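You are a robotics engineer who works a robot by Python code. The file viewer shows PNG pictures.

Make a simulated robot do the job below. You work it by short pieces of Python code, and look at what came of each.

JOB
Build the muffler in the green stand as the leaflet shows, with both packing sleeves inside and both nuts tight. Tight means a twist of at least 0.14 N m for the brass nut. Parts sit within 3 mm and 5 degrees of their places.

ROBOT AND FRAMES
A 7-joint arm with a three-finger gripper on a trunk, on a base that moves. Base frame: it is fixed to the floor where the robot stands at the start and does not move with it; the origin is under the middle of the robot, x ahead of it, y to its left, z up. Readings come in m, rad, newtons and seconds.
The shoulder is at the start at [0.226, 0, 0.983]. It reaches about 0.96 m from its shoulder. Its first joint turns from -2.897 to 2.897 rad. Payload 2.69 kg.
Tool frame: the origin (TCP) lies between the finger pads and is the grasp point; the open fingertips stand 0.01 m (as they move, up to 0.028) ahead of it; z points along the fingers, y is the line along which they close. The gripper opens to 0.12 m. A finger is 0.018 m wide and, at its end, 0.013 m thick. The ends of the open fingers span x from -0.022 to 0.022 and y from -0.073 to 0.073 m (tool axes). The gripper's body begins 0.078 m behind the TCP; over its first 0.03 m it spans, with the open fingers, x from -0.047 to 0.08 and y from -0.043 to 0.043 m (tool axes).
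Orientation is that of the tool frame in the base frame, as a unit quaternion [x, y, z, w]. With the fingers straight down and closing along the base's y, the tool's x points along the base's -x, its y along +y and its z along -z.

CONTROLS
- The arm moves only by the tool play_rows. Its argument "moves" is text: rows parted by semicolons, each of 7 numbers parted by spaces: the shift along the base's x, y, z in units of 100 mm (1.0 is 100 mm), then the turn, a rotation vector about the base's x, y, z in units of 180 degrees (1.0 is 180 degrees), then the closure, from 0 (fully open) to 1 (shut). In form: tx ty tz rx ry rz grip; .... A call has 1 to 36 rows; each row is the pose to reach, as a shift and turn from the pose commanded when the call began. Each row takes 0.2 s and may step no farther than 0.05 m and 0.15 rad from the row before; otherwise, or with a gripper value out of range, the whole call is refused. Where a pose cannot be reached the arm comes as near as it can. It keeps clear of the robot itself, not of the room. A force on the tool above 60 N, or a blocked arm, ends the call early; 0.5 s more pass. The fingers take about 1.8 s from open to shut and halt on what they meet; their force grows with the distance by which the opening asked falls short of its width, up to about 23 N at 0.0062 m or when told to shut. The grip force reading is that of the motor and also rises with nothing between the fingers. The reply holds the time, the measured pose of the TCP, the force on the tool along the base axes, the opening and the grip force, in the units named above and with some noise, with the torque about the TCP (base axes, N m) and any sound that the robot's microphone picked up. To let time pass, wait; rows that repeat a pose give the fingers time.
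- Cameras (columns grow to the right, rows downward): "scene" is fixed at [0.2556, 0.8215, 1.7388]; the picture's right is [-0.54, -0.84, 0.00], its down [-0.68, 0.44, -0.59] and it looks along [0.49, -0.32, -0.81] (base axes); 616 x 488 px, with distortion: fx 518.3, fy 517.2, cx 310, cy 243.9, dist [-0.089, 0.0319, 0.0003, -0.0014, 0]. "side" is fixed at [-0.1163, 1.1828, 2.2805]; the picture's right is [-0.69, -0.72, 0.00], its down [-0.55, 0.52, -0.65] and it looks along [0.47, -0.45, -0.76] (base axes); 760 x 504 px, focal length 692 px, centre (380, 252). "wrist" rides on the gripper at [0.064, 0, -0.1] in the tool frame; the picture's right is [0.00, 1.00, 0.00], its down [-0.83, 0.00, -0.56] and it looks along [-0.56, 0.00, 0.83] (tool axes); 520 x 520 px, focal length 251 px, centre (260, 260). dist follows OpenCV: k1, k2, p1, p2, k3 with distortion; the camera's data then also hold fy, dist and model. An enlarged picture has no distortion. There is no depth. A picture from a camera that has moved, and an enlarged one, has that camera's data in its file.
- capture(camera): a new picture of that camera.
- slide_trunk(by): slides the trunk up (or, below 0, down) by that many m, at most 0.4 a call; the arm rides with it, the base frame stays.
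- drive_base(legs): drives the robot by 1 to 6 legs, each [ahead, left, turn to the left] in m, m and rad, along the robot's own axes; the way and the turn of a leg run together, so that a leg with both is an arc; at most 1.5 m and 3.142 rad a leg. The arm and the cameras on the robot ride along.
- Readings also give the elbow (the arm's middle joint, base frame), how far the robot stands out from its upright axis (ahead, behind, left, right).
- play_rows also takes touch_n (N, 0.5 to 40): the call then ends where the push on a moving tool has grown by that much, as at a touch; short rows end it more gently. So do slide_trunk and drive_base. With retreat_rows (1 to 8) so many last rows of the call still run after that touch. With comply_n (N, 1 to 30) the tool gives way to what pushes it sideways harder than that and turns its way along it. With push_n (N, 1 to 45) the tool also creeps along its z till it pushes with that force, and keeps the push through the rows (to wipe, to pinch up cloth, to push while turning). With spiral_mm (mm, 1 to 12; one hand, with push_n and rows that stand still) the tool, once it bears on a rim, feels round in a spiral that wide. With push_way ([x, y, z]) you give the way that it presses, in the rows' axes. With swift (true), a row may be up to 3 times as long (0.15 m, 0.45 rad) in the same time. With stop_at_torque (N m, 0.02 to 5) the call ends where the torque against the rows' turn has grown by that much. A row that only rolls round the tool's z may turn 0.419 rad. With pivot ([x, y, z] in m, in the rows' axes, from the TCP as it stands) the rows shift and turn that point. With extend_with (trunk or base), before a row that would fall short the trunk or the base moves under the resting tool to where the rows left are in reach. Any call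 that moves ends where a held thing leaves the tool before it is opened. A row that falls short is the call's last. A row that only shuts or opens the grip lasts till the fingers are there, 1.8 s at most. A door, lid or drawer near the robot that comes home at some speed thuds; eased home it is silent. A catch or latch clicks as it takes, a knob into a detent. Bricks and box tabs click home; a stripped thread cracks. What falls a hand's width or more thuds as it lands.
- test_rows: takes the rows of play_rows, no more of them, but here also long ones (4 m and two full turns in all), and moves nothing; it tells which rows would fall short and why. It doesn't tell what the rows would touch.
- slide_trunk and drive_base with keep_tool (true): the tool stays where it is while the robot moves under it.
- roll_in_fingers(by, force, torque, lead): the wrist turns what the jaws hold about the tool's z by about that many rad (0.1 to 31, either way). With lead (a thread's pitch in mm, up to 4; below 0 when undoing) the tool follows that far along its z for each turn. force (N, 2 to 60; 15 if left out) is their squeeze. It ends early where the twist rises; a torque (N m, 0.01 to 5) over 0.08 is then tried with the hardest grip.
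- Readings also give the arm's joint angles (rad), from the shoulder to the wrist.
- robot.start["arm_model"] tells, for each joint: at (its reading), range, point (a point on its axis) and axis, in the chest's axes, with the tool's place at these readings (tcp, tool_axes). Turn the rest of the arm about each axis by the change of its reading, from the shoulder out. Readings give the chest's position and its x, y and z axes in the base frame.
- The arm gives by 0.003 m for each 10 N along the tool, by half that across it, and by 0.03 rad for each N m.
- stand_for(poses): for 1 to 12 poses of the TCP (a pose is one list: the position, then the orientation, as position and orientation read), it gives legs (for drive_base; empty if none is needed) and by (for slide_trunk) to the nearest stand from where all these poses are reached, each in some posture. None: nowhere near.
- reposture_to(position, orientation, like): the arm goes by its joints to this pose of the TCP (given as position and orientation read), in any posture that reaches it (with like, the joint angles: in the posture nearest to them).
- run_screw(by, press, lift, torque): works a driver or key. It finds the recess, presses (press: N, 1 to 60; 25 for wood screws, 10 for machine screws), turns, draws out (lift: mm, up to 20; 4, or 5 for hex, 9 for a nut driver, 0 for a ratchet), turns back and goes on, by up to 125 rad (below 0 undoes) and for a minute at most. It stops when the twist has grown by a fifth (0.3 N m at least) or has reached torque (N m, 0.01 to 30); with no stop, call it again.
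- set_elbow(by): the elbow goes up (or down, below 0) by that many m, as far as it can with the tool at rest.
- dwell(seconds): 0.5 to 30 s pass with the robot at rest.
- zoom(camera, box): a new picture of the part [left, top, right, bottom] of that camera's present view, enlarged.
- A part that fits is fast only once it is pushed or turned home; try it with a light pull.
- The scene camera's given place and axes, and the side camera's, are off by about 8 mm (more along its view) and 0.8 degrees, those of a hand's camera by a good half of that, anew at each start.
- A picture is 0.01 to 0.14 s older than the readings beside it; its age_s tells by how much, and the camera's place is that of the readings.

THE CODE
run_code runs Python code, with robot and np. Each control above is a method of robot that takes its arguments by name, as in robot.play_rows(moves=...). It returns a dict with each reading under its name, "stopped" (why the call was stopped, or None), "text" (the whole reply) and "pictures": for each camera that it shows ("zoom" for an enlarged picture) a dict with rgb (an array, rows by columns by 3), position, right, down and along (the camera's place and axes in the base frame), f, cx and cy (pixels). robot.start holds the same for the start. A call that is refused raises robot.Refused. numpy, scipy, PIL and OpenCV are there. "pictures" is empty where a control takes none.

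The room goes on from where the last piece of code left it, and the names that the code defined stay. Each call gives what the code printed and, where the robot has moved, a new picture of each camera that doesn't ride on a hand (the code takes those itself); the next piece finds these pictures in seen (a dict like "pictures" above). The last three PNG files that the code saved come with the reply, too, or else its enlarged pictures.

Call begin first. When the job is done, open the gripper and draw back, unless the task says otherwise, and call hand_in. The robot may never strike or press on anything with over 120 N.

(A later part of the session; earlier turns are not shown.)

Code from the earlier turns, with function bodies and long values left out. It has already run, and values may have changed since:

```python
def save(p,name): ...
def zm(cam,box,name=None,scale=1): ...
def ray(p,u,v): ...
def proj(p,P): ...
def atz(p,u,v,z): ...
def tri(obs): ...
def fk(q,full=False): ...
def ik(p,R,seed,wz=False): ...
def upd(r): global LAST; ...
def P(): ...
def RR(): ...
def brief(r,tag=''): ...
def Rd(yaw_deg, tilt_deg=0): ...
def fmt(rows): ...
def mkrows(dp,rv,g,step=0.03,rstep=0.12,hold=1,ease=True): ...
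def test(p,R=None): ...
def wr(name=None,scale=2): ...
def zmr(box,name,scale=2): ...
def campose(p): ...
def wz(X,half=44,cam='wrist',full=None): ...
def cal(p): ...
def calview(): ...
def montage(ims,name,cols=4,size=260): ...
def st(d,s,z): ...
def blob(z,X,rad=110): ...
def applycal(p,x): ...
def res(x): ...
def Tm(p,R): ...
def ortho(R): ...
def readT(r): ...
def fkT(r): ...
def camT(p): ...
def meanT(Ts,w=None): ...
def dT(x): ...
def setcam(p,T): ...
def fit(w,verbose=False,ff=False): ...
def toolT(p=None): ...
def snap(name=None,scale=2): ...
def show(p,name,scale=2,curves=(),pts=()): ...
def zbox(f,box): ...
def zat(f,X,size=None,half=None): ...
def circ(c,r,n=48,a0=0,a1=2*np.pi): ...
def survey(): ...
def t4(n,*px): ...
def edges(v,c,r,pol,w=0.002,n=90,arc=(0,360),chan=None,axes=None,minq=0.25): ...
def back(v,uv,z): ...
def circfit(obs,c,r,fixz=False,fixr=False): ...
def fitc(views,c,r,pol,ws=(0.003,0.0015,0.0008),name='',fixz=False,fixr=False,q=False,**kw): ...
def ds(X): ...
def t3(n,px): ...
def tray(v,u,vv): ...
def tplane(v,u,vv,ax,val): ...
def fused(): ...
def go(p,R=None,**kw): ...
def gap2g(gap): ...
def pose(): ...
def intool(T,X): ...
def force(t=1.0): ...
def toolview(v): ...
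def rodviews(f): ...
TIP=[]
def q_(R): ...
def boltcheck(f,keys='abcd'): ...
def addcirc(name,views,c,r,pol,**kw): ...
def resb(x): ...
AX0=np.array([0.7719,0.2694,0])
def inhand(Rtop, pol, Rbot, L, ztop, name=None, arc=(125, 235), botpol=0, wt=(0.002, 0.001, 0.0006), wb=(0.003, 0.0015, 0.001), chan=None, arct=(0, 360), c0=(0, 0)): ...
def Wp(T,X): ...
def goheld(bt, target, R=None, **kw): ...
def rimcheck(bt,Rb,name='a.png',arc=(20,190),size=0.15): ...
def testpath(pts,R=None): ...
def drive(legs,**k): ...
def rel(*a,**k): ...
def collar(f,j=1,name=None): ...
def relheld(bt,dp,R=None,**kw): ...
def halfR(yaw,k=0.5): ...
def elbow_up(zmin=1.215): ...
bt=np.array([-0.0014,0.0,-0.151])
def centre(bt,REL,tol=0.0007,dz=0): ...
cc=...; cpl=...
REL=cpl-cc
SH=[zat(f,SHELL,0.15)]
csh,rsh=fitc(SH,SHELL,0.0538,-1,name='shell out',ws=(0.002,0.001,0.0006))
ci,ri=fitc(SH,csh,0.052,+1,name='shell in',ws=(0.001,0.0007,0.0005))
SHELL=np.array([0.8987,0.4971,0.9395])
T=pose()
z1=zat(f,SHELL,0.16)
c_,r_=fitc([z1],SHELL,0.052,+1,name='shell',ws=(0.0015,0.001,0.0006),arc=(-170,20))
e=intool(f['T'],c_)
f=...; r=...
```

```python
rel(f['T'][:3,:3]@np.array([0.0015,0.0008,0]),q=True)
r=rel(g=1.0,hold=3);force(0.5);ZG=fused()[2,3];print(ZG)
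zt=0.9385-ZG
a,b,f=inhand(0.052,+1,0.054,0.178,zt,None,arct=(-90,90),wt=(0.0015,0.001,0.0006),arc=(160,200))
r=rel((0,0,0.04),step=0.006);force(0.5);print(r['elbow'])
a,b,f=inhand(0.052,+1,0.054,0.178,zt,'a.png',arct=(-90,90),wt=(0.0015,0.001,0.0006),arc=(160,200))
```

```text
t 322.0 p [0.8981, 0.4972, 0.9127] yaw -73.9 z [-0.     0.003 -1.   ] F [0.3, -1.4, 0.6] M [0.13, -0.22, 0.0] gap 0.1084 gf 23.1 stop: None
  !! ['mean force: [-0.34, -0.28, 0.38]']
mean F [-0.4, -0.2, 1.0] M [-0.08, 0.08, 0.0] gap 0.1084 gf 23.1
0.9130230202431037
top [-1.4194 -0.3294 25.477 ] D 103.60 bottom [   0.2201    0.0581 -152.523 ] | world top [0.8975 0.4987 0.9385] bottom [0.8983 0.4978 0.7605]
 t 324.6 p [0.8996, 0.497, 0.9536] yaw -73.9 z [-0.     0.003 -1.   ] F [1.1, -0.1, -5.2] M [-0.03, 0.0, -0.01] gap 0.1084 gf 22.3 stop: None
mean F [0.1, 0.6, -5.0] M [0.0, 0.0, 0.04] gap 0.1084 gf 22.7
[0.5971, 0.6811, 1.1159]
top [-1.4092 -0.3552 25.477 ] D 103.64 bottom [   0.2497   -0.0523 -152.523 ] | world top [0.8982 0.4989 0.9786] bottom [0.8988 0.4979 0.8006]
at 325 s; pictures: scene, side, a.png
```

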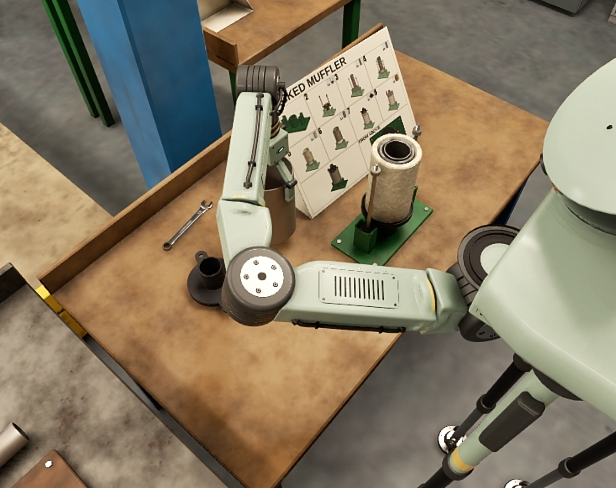

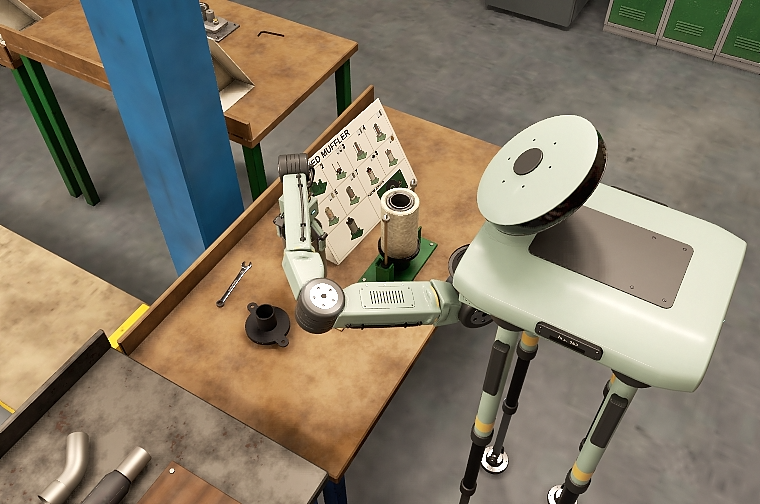

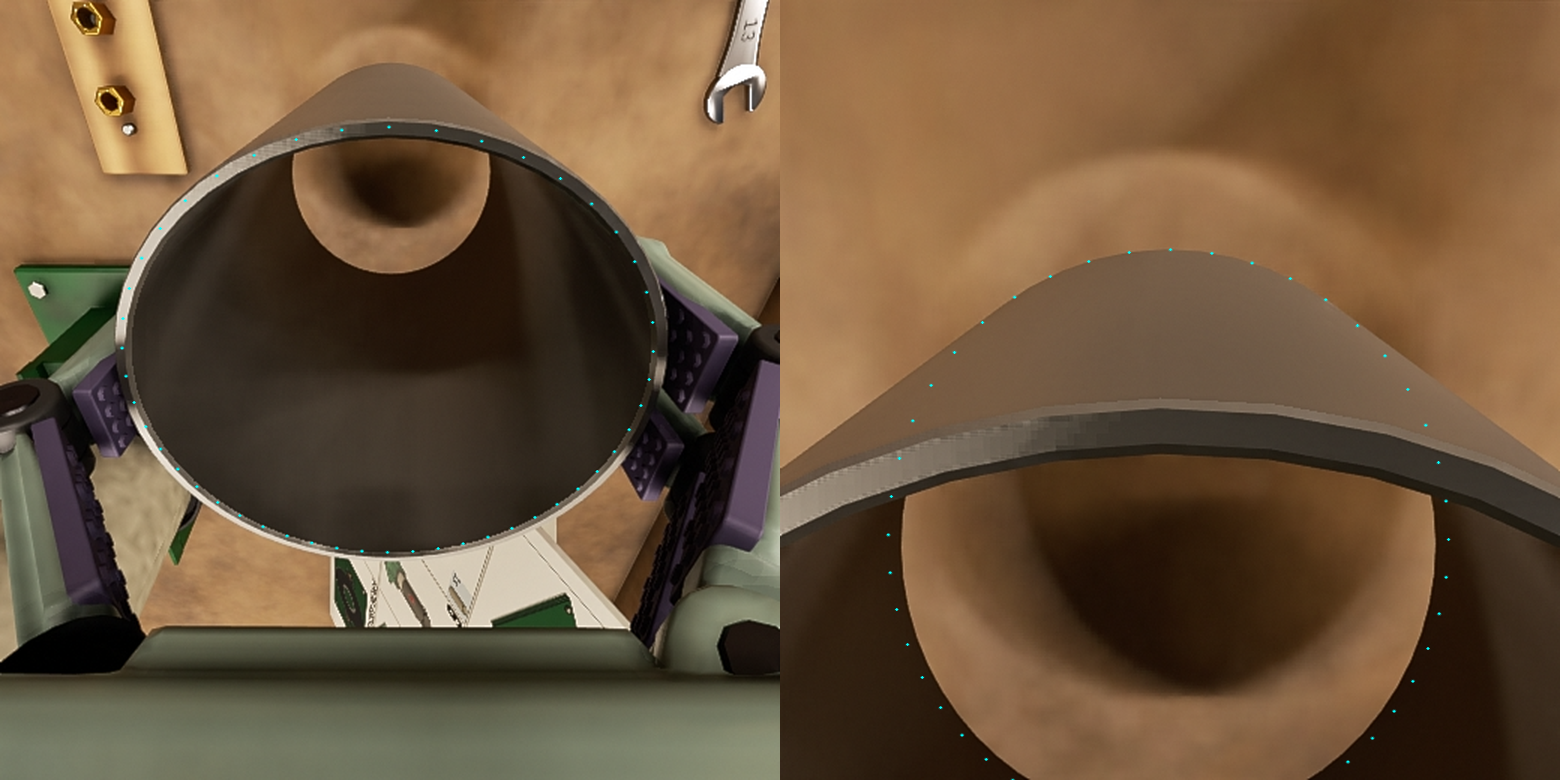

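```python
def shellbottom(name=None):
    f=snap();z=zat(f,Wp(f['T'],[0,0,-0.1525]),0.16);tv=toolview(z)
    c,r=fitc([tv],[0,0,-0.152],0.0515,-1,name='bottom in',ws=(0.002,0.001,0.0006),arc=(-100,100))
    if name: show(tv,name,1.5,[circ(c,r)])
    return c,r
c_,r_=shellbottom('b.png')
bt=np.array([0.0003,0.0,-0.153])
testpath([np.r_[P()[:2],1.08],st(0.0,0.22,1.10),st(-0.12,0.17,1.11),st(-0.125,0,1.15),st(-0.125,0,1.182),st(0,0,1.182)],Rd(-74))
testpath([np.r_[P()[:2],1.08],st(0.10,0.2,1.13),st(0.0,0.18,1.17),st(0.0,0.16,1.19),st(0,0,1.19)],Rd(-74))
```

```text
bottom in c [ 0.0005 -0.0001 -0.152 ] D 102.9 e 0.03 [([0.0005, -0.0001], 102.9, 0.03, 90)]
30 every row is in reach
20 every row is in reach
at 325 s; pictures: scene, side, b.png
```

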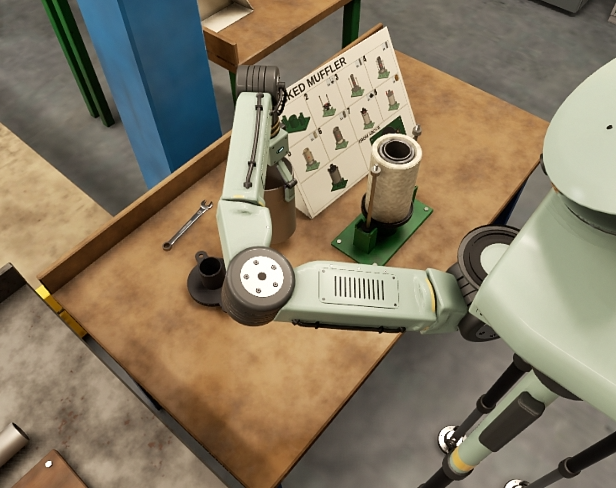

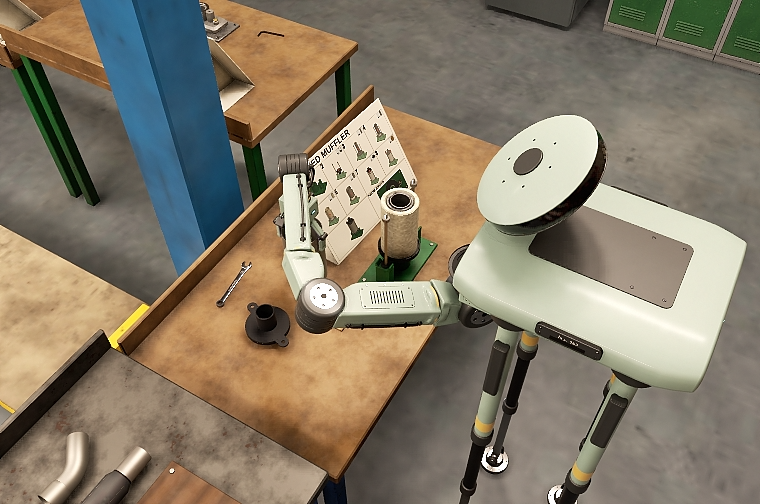

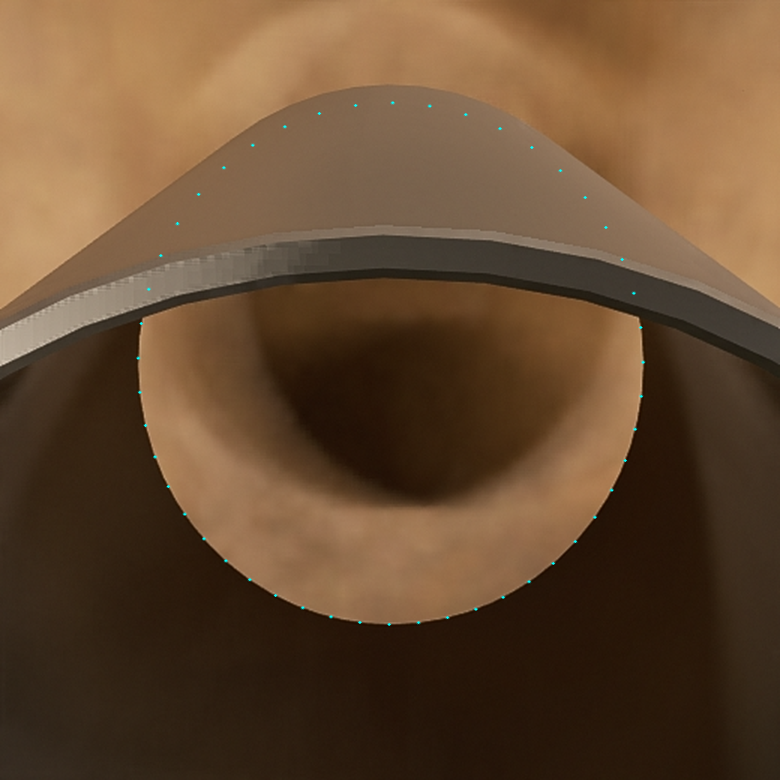

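```python
bt=np.array([0.0004,-0.0001,-0.153])
for p_ in [np.r_[P()[:2],1.08],st(0.0,0.22,1.10),st(-0.12,0.17,1.11),st(-0.128,0,1.15)]:
    go(p_,None,step=0.014,q=True)
go(st(-0.128,0,1.183),halfR(-74),step=0.01);T=pose();print(Wp(T,bt))
c_,r_=shellbottom()
r=goheld(bt,[0.7722,0.2685,1.029],None,step=0.008,touch_n=3);T=pose()
e=centre(bt,REL)
f=snap();z=zat(f,Wp(f['T'],[0,0,-0.1525]),0.17)
ct,rt=fitc([z],[0.7712,0.2689,1.0175],0.0266,-1,name='tube top',ws=(0.0015,0.0007,0.0005),arc=(-180,30))
show(z,'a.png',2,[circ(ct,rt)])
```

```text
t 339.5 p [0.6489, 0.2325, 1.1822] yaw -73.9 z [-0.     0.003 -1.   ] F [0.3, 0.0, -5.1] M [-0.02, -0.04, -0.01] gap 0.1084 gf 22.5 stop: None
fused [0.6485 0.2334 1.1822] yaw -74.00 z [-0.0001  0.0037 -1.    ] elbow [0.6511, 0.5525, 1.2514]
[0.6485 0.2335 1.0292]
bottom in c [ 0.0005 -0.0001 -0.152 ] D 102.8 e 0.04 [([0.0005, -0.0001], 102.8, 0.04, 89)]
 t 345.3 p [0.7725, 0.2697, 1.1819] yaw -73.9 z [-0.003  0.002 -1.   ] F [0.1, -0.1, -5.8] M [0.04, 0.03, 0.02] gap 0.1084 gf 22.5 stop: None
fused [0.7717 0.2697 1.1827] yaw -73.94 z [-0.0013  0.0036 -1.    ] elbow [0.6527, 0.5598, 1.2429]
collar [0.7507 0.3404 1.0178] D 19.00
bottom - target (mm) [-0.8385  0.8354 19.2207]
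collar [0.7499 0.3397 1.0178] D 19.00
bottom - target (mm) [ 0.2322 -0.0288 18.951 ]
tube top c [0.7705 0.2685 1.0175] D 53.4 e 0.08 [([0.7705, 0.2685], 53.4, 0.08, 90)]
at 346 s; pictures: scene, side, a.png
```

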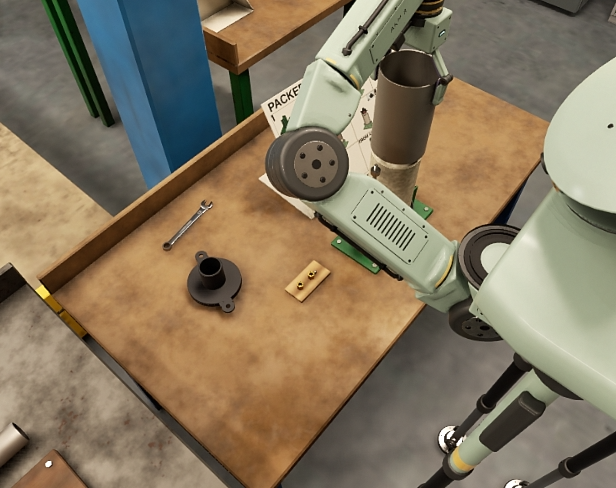

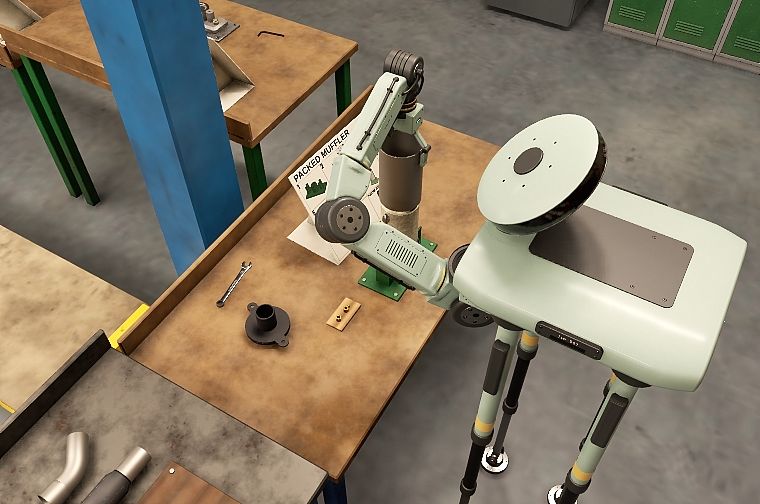

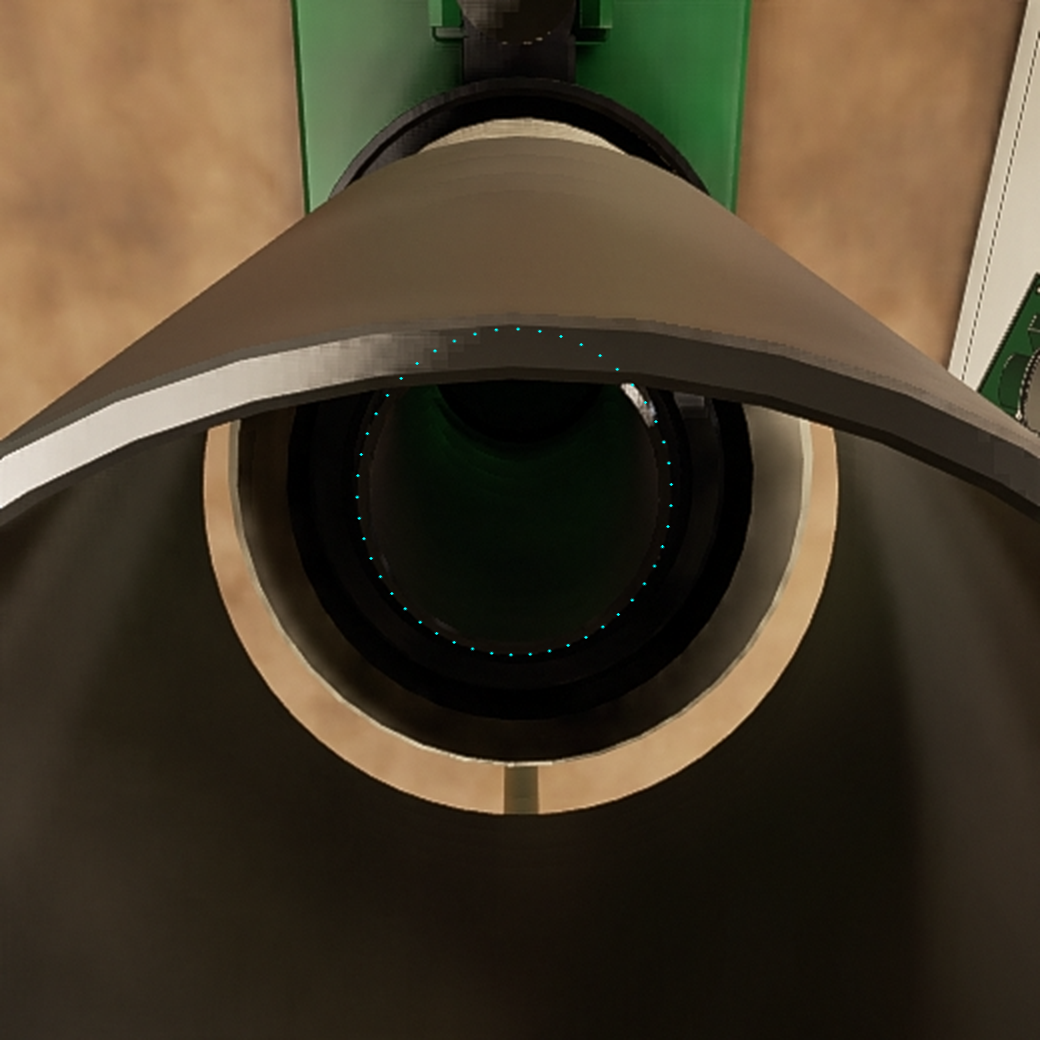

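```python
r=rel((0,0,-0.011),step=0.002,touch_n=3,ease=False)
e=centre(bt,REL,0.0006)
if not r['stopped'] and np.linalg.norm(e[:2])<0.0012:
    r=rel((0,0,-0.025),step=0.002,touch_n=3,ease=False);T=pose();print(Wp(T,bt));force(0.6)
    f=snap();cc=collar(f);e=Wp(f['T'],bt)-(cc+REL);print('bottom - target (mm)',e*1000)
zm('scene',[350,50,470,220],'a.png',1.5)
```

```text
t 347.4 p [0.7719, 0.2694, 1.1721] yaw -73.9 z [-0.003  0.002 -1.   ] F [-0.2, -0.6, -6.1] M [-0.01, 0.0, -0.02] gap 0.1084 gf 22.8 stop: None
collar [0.7501 0.3398 1.0178] D 18.91
bottom - target (mm) [0.5348 0.4166 9.1273]
collar [0.7505 0.3397 1.0178] D 18.90
bottom - target (mm) [ 0.0821 -0.2741  7.5343]
 t 351.0 p [0.7723, 0.2679, 1.1463] yaw -73.9 z [-0.     0.003 -1.   ] F [0.6, 0.5, -6.1] M [0.0, 0.02, 0.01] gap 0.1084 gf 22.3 stop: None
fused [0.7721 0.2688 1.1462] yaw -73.92 z [-0.0003  0.0036 -1.    ] elbow [0.6571, 0.5759, 1.2258]
[0.7721 0.2689 0.9932]
mean F [0.2, 0.0, -6.3] M [0.01, -0.02, -0.02] gap 0.1084 gf 22.4
collar [0.7508 0.34   1.0178] D 18.90
bottom - target (mm) [ -0.4479  -0.0618 -17.2117]
at 352 s; pictures: scene, side, a.png
```

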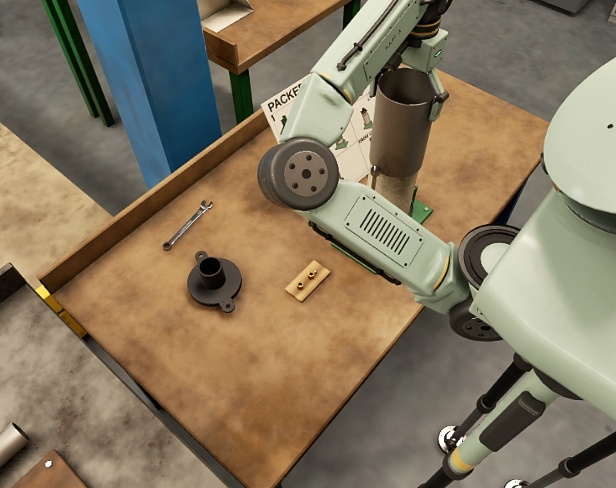

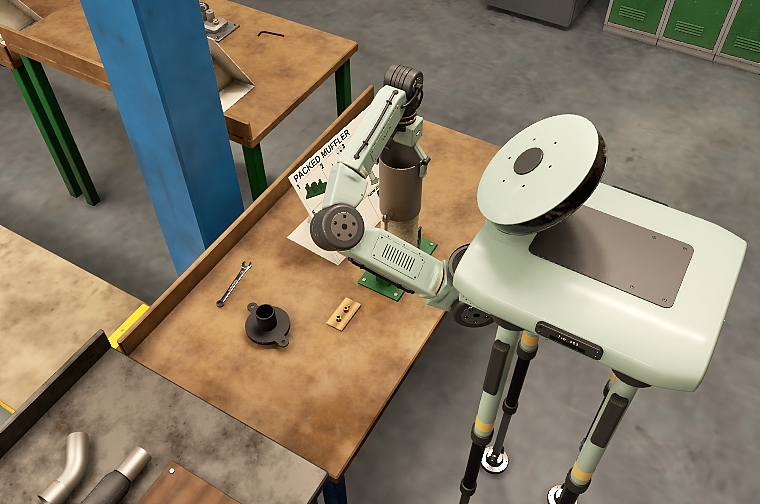

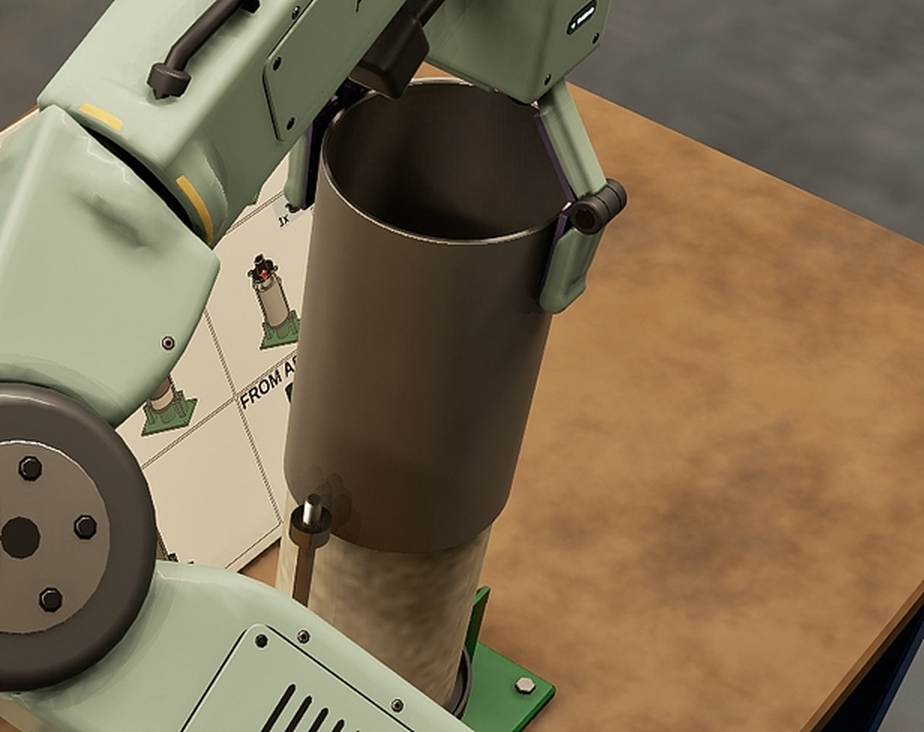

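```python
for zz in (0.945,0.895,0.853):
    r=goheld(bt,[0.7720,0.2690,zz],None,step=0.004,touch_n=4);T=pose();print(Wp(T,bt))
    if r['stopped']: break
force(0.6)
f=snap();collar(f)
e=rimcheck(bt,0.054,arc=(78,134),size=0.17)
```

```text
t 354.9 p [0.7722, 0.2691, 1.0994] yaw -73.9 z [-0.     0.003 -1.   ] F [-0.3, 0.1, -5.6] M [0.03, 0.0, 0.02] gap 0.1084 gf 22.2 stop: None
fused [0.772  0.2693 1.0991] yaw -73.99 z [ 0.0001  0.0023 -1.    ] elbow [0.6653, 0.5879, 1.2073]
[0.772  0.2692 0.9461]
 t 358.3 p [0.7722, 0.269, 1.0472] yaw -73.9 z [-0.     0.003 -1.   ] F [-0.5, 0.1, -6.2] M [0.01, 0.0, 0.03] gap 0.1084 gf 22.5 stop: None
fused [0.7722 0.2686 1.0472] yaw -73.96 z [ 0.0004  0.0034 -1.    ] elbow [0.6655, 0.6016, 1.1857]
[0.7723 0.2687 0.8942]
 t 361.3 p [0.7736, 0.2689, 1.0064] yaw -73.9 z [-0.003  0.002 -1.   ] F [0.1, 0.5, -6.5] M [-0.02, -0.01, 0.01] gap 0.1084 gf 23.0 stop: None
fused [0.7725 0.269  1.0061] yaw -73.96 z [-0.0014  0.0034 -1.    ] elbow [0.6705, 0.6069, 1.1683]
[0.7723 0.2691 0.8531]
mean F [-0.6, -0.6, -5.6] M [0.0, 0.0, 0.02] gap 0.1084 gf 22.3
collar [0.7509 0.3405 1.0178] D 18.99
rim c [0.7783 0.2449 0.8465] D 161.0 e 0.28 [([0.7783, 0.2449], 161.0, 0.28, 88)]
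bottom [0.7723 0.2691 0.8531] bottom - rim centre (mm) [-5.9552 24.2033  6.5746]
at 362 s; pictures: scene, side, a.png
```

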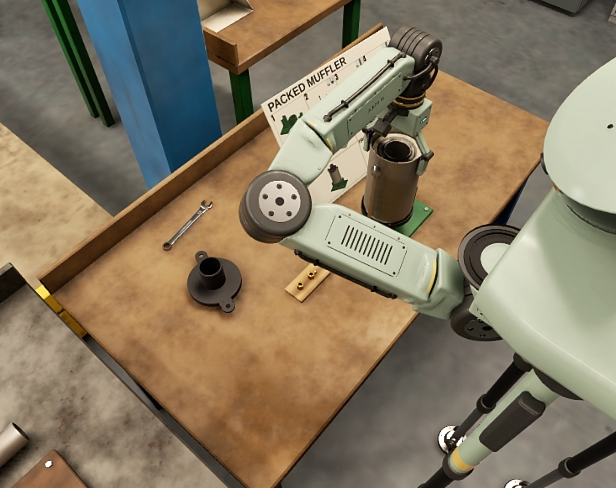

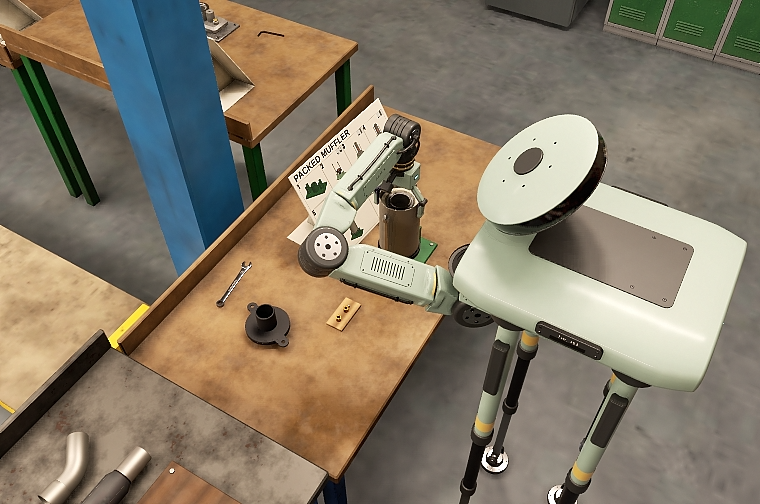

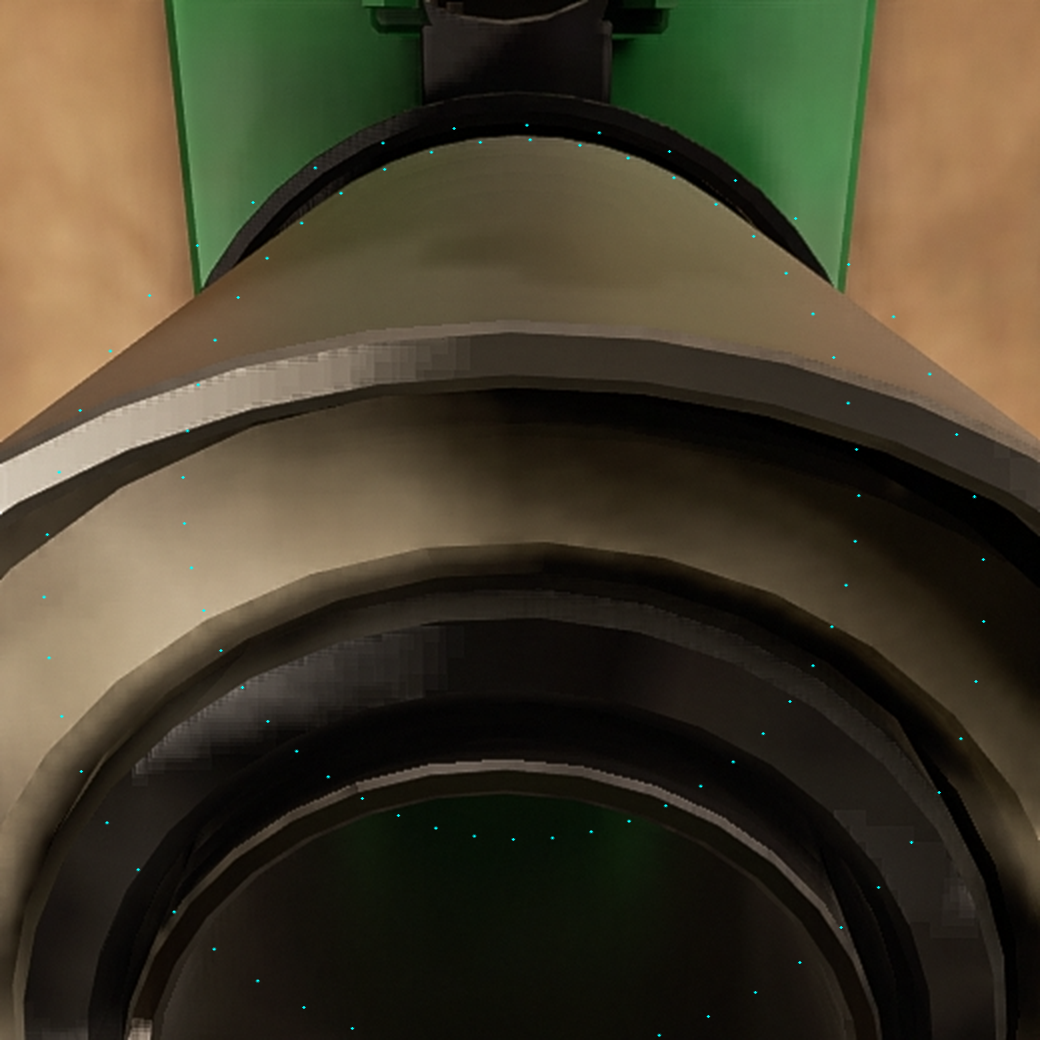

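```python
r=rel((-0.0003,0.0002,-0.02),step=0.002,touch_n=5,ease=False);T=pose();print(Wp(T,bt));force(0.6)
f=snap();z=zat(f,AX0+[0,0,0.847],0.17);show(z,'a.png',1.5,[circ(AX0+[0,0,0.8465],0.0587),circ(Wp(f['T'],bt),0.054)])
```

```text
t 364.3 p [0.7721, 0.2683, 0.9926] yaw -73.9 z [-0.     0.003 -1.   ] F [-0.3, -0.1, -5.4] M [-0.02, 0.0, 0.01] gap 0.1084 gf 23.2 stop: stopped in row 10: the force on the tool changed by as much as was asked; the commanded pose now lies on the row's line, as far along as the tool got
fused [0.7716 0.2692 0.9923] yaw -74.01 z [-0.0001  0.0032 -1.    ] elbow [0.6705, 0.6091, 1.1609]
[0.7716 0.2693 0.8393]
mean F [0.1, -0.6, -6.2] M [0.02, -0.01, 0.02] gap 0.1084 gf 22.5
at 365 s; pictures: scene, side, a.png
```

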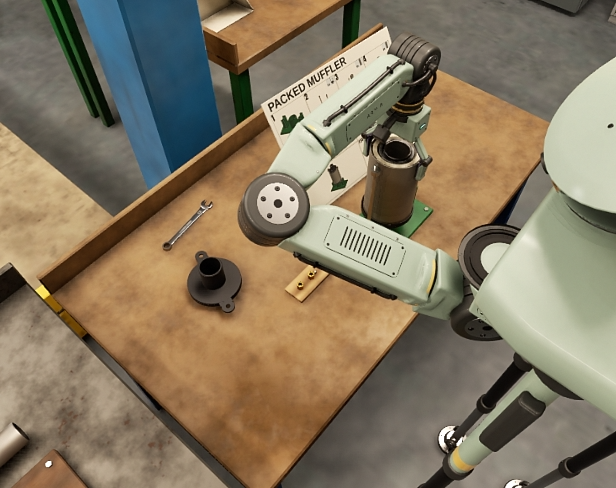

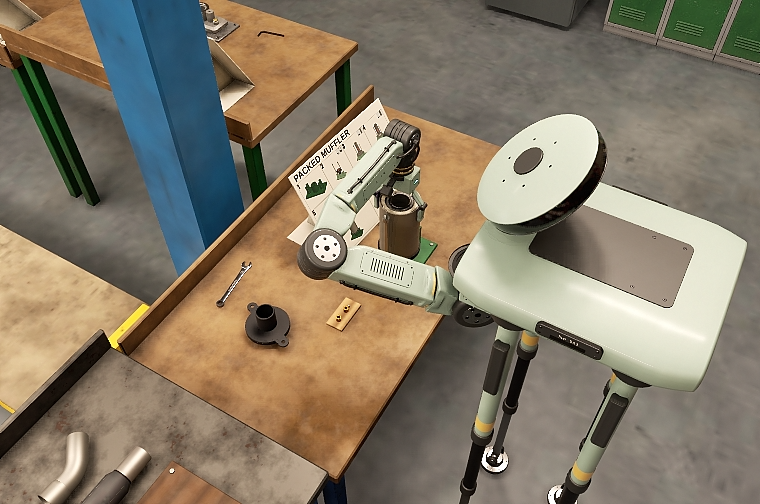

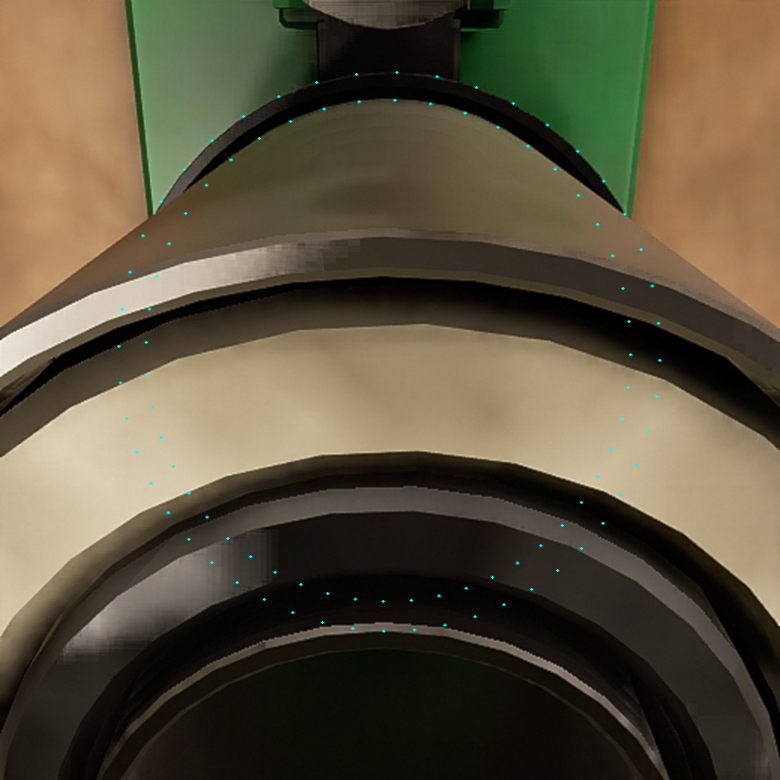

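```python
rel((0,0,-0.002),step=0.001,ease=False,q=True);force(0.5)
rel(g=0.0,hold=2)
rel((0,0,0.06),step=0.006,touch_n=4,q=True)
TV=[];C0=[];C1_=[]
for (d,s_,z,yaw) in [(0,0,1.12,-74),(0.0,0,1.11,-164),(0,0,1.11,16)]:
    if yaw==16: go(st(0,0,1.11),Rd(-74),q=True)
    go(st(d,s_,z),Rd(yaw),q=True);f=snap();TV.append(zat(f,AX0+[0,0,1.017],0.15))
    C0.append(zat(f,TIP[0]-[0,0,0.01],0.04));C1_.append(zat(f,TIP[1]-[0,0,0.01],0.04))
ct,rt=fitc(TV,[0.7711,0.2689,1.0175],0.0266,-1,name='tube top',ws=(0.001,0.0007,0.0005))
csh,rsh=fitc(TV,AX0+[0,0,1.018],0.052,+1,name='shell in',ws=(0.0012,0.0007,0.0005))
k0,_=fitc(C0,np.r_[TIP[0][:2],1.0178],0.0095,0,name='collar0',ws=(0.0015,0.0007,0.0004))
k1,_=fitc(C1_,np.r_[TIP[1][:2],1.0178],0.0095,0,name='collar1',ws=(0.0015,0.0007,0.0004))
print('mid',(k0+k1)/2,'span',np.linalg.norm(k1-k0),'yaw',np.degrees(np.arctan2(k0[0]-k1[0],k1[1]-k0[1])))
show(TV[2],'a.png',2,[circ(ct,rt),circ(csh,rsh)]);show(f,'b.png',1.5)
```

```text
mean F [-0.7, -0.3, 3.7] M [0.0, 0.0, 0.0] gap 0.1084 gf 22.9
 t 367.9 p [0.7722, 0.2683, 0.9926] yaw -73.9 z [-0.     0.003 -1.   ] F [-0.8, -0.5, 0.6] M [0.02, 0.0, -0.01] gap 0.1199 gf 0.1 stop: None
  !! ['mean force: [-0.16, -0.16, -0.9]']
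tube top c [0.7713 0.2685 1.017 ] D 53.9 e 0.14 [([0.7714, 0.2686], 53.8, 0.05, 90), ([0.7715, 0.2685], 53.6, 0.08, 90), ([0.7706, 0.2689], 53.5, 0.06, 90)]
shell in c [0.7718 0.2689 1.0181] D 102.9 e 0.16 [([0.7719, 0.2688], 103.1, 0.05, 90), ([0.7717, 0.2688], 102.8, 0.07, 90), ([0.7713, 0.2694], 102.8, 0.08, 90)]
collar0 c [0.7929 0.1987 1.02  ] D 18.9 e 0.19 [([0.7936, 0.1973], 19.2, 0.03, 79), ([0.7924, 0.1975], 19.1, 0.02, 84), ([0.7934, 0.1984], 19.1, 0.03, 85)]
collar1 c [0.7507 0.3399 1.0181] D 19.0 e 0.12 [([0.7508, 0.3398], 19.0, 0.05, 87), ([0.7506, 0.34], 19.0, 0.03, 69), ([0.7504, 0.3405], 19.1, 0.02, 86)]
mid [0.7718 0.2693 1.0191] span 0.14738184258221332 yaw 16.64397930462151
at 383 s; pictures: scene, side, a.png, b.png
```

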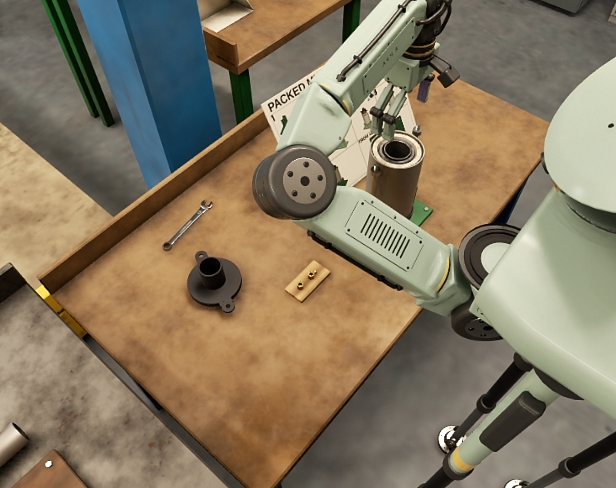

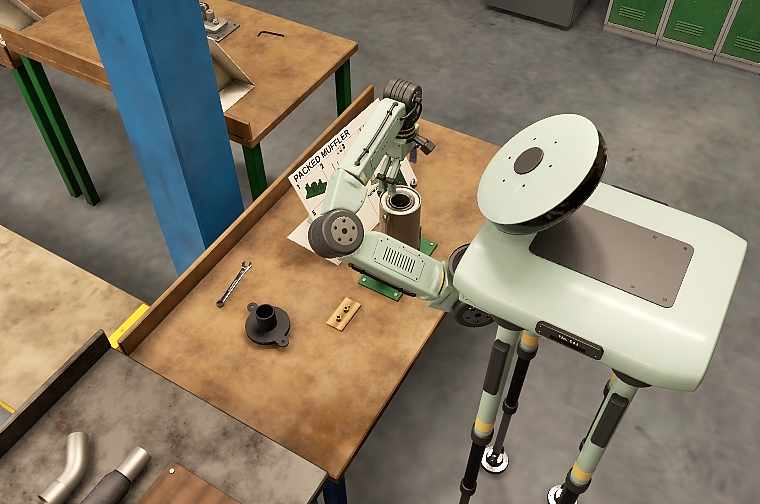

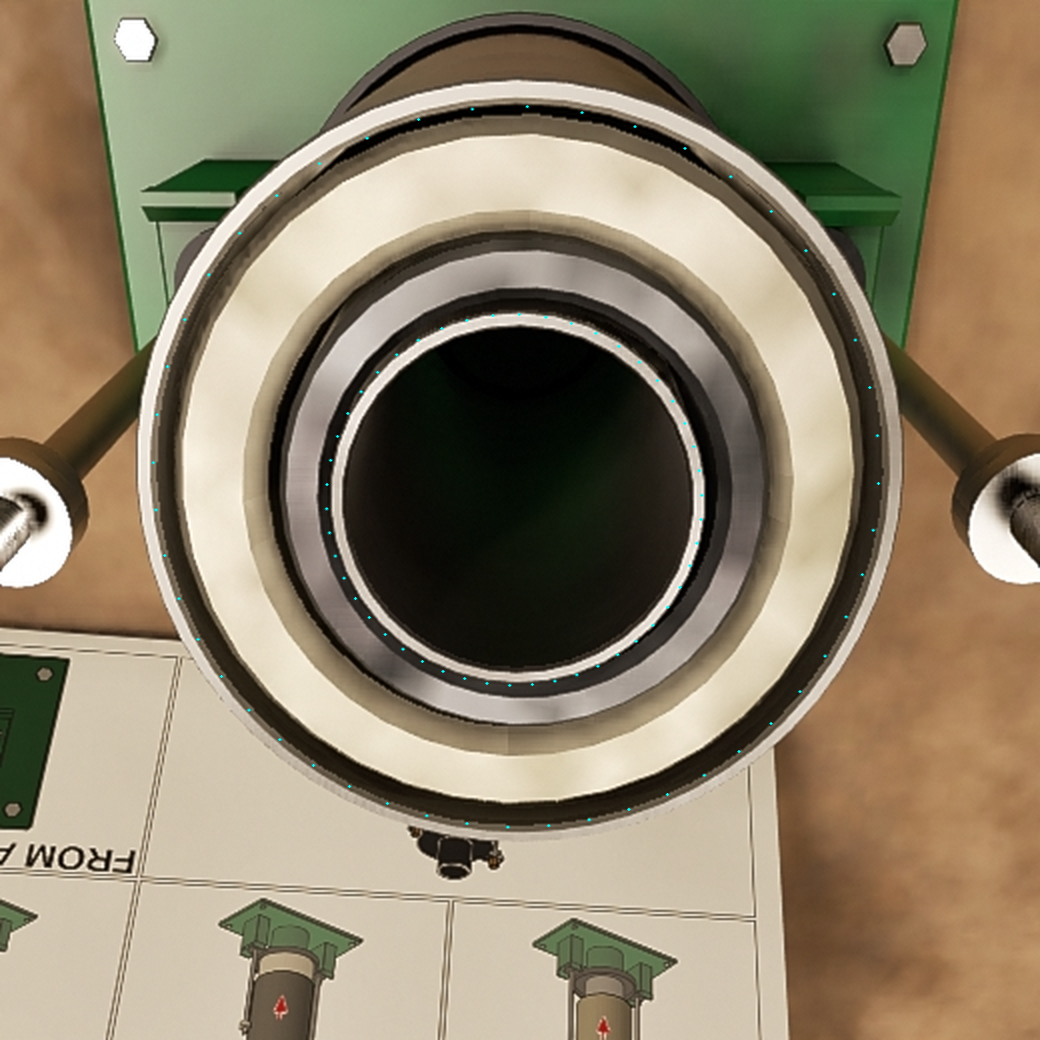

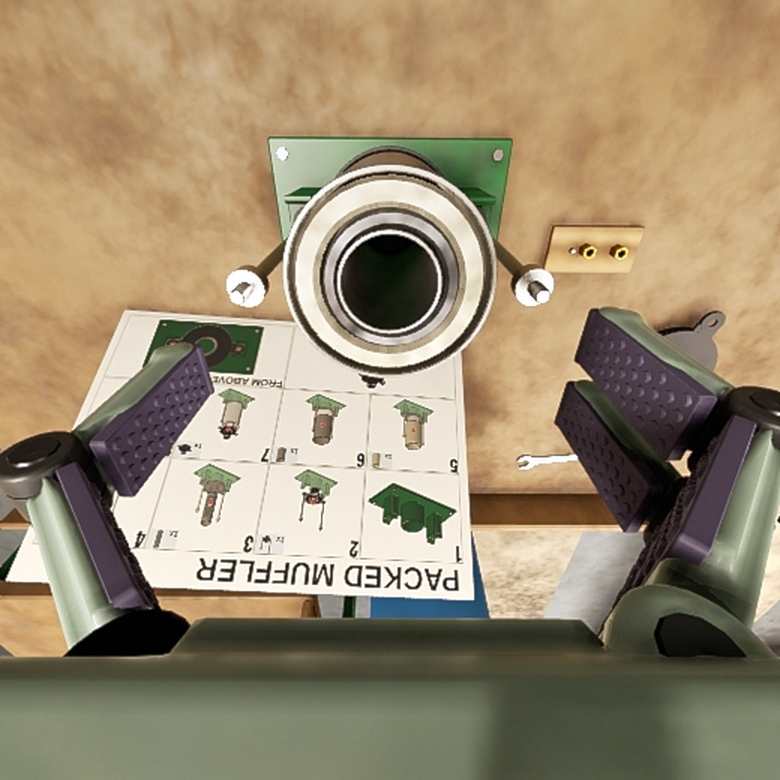

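```python
K0=np.array([0.7929,0.1984,1.0183]);K1=np.array([0.7507,0.3401,1.0183])
TOP=np.array([0.852,0.675,0.834])
go([0.84,0.62,1.10],Rd(-40),q=True)
TC=[]
for p_,yaw in [([0.852,0.70,0.98],-60),([0.852,0.675,0.90],-94.6)]:
    go(p_,Rd(yaw),g=gap2g(0.075),q=True,step=0.02);f=snap()
    TC.append(dict(p=zat(f,TOP,0.08),h1=zat(f,np.array([0.7788,0.6809,0.78]),0.04),h2=zat(f,np.array([0.9265,0.669,0.78]),0.04),all=zat(f,TOP-[0,0,0.05],0.2)))
pose()
cT,rT=fitc([t['p'] for t in TC],TOP,0.0225,+1,name='pipe in')
h1,r1=fitc([t['h1'] for t in TC],[0.7788,0.6809,0.781],0.0143,+1,name='ear1',ws=(0.003,0.0015,0.0008),arc=(80,270))
h2,r2=fitc([t['h2'] for t in TC],[0.9265,0.669,0.781],0.0143,+1,name='ear2',ws=(0.003,0.0015,0.0008),arc=(-100,90))
show(TC[1]['all'],'a.png',2,[circ(cT,rT),circ(h1,r1),circ(h2,r2)])
montage([show(t[k],None,1,[circ(h,r_),circ(h,0.0045,16)]) for t in TC for k,h,r_ in (('h1',h1,r1),('h2',h2,r2))],'b.png',4,390)
```

```text
fused [0.8527 0.6732 0.901 ] yaw -94.91 z [ 0.0007 -0.0015 -1.    ] elbow [0.4983, 0.7259, 1.0768]
pipe in c [0.852  0.6777 0.8402] D 43.0 e 0.10 [([0.8528, 0.6758], 44.3, 0.03, 90), ([0.8518, 0.6752], 44.5, 0.05, 90)]
ear1 c [0.7797 0.6824 0.7842] D 28.2 e 0.16 [([0.7794, 0.6819], 28.7, 0.08, 90), ([0.7784, 0.6812], 28.2, 0.06, 90)]
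ear2 c [0.9153 0.6803 0.8118] D 24.7 e 0.06 [([0.9259, 0.6716], 28.1, 0.05, 90), ([0.9251, 0.6708], 28.1, 0.06, 90)]
at 391 s; pictures: scene, side, a.png, b.png
```

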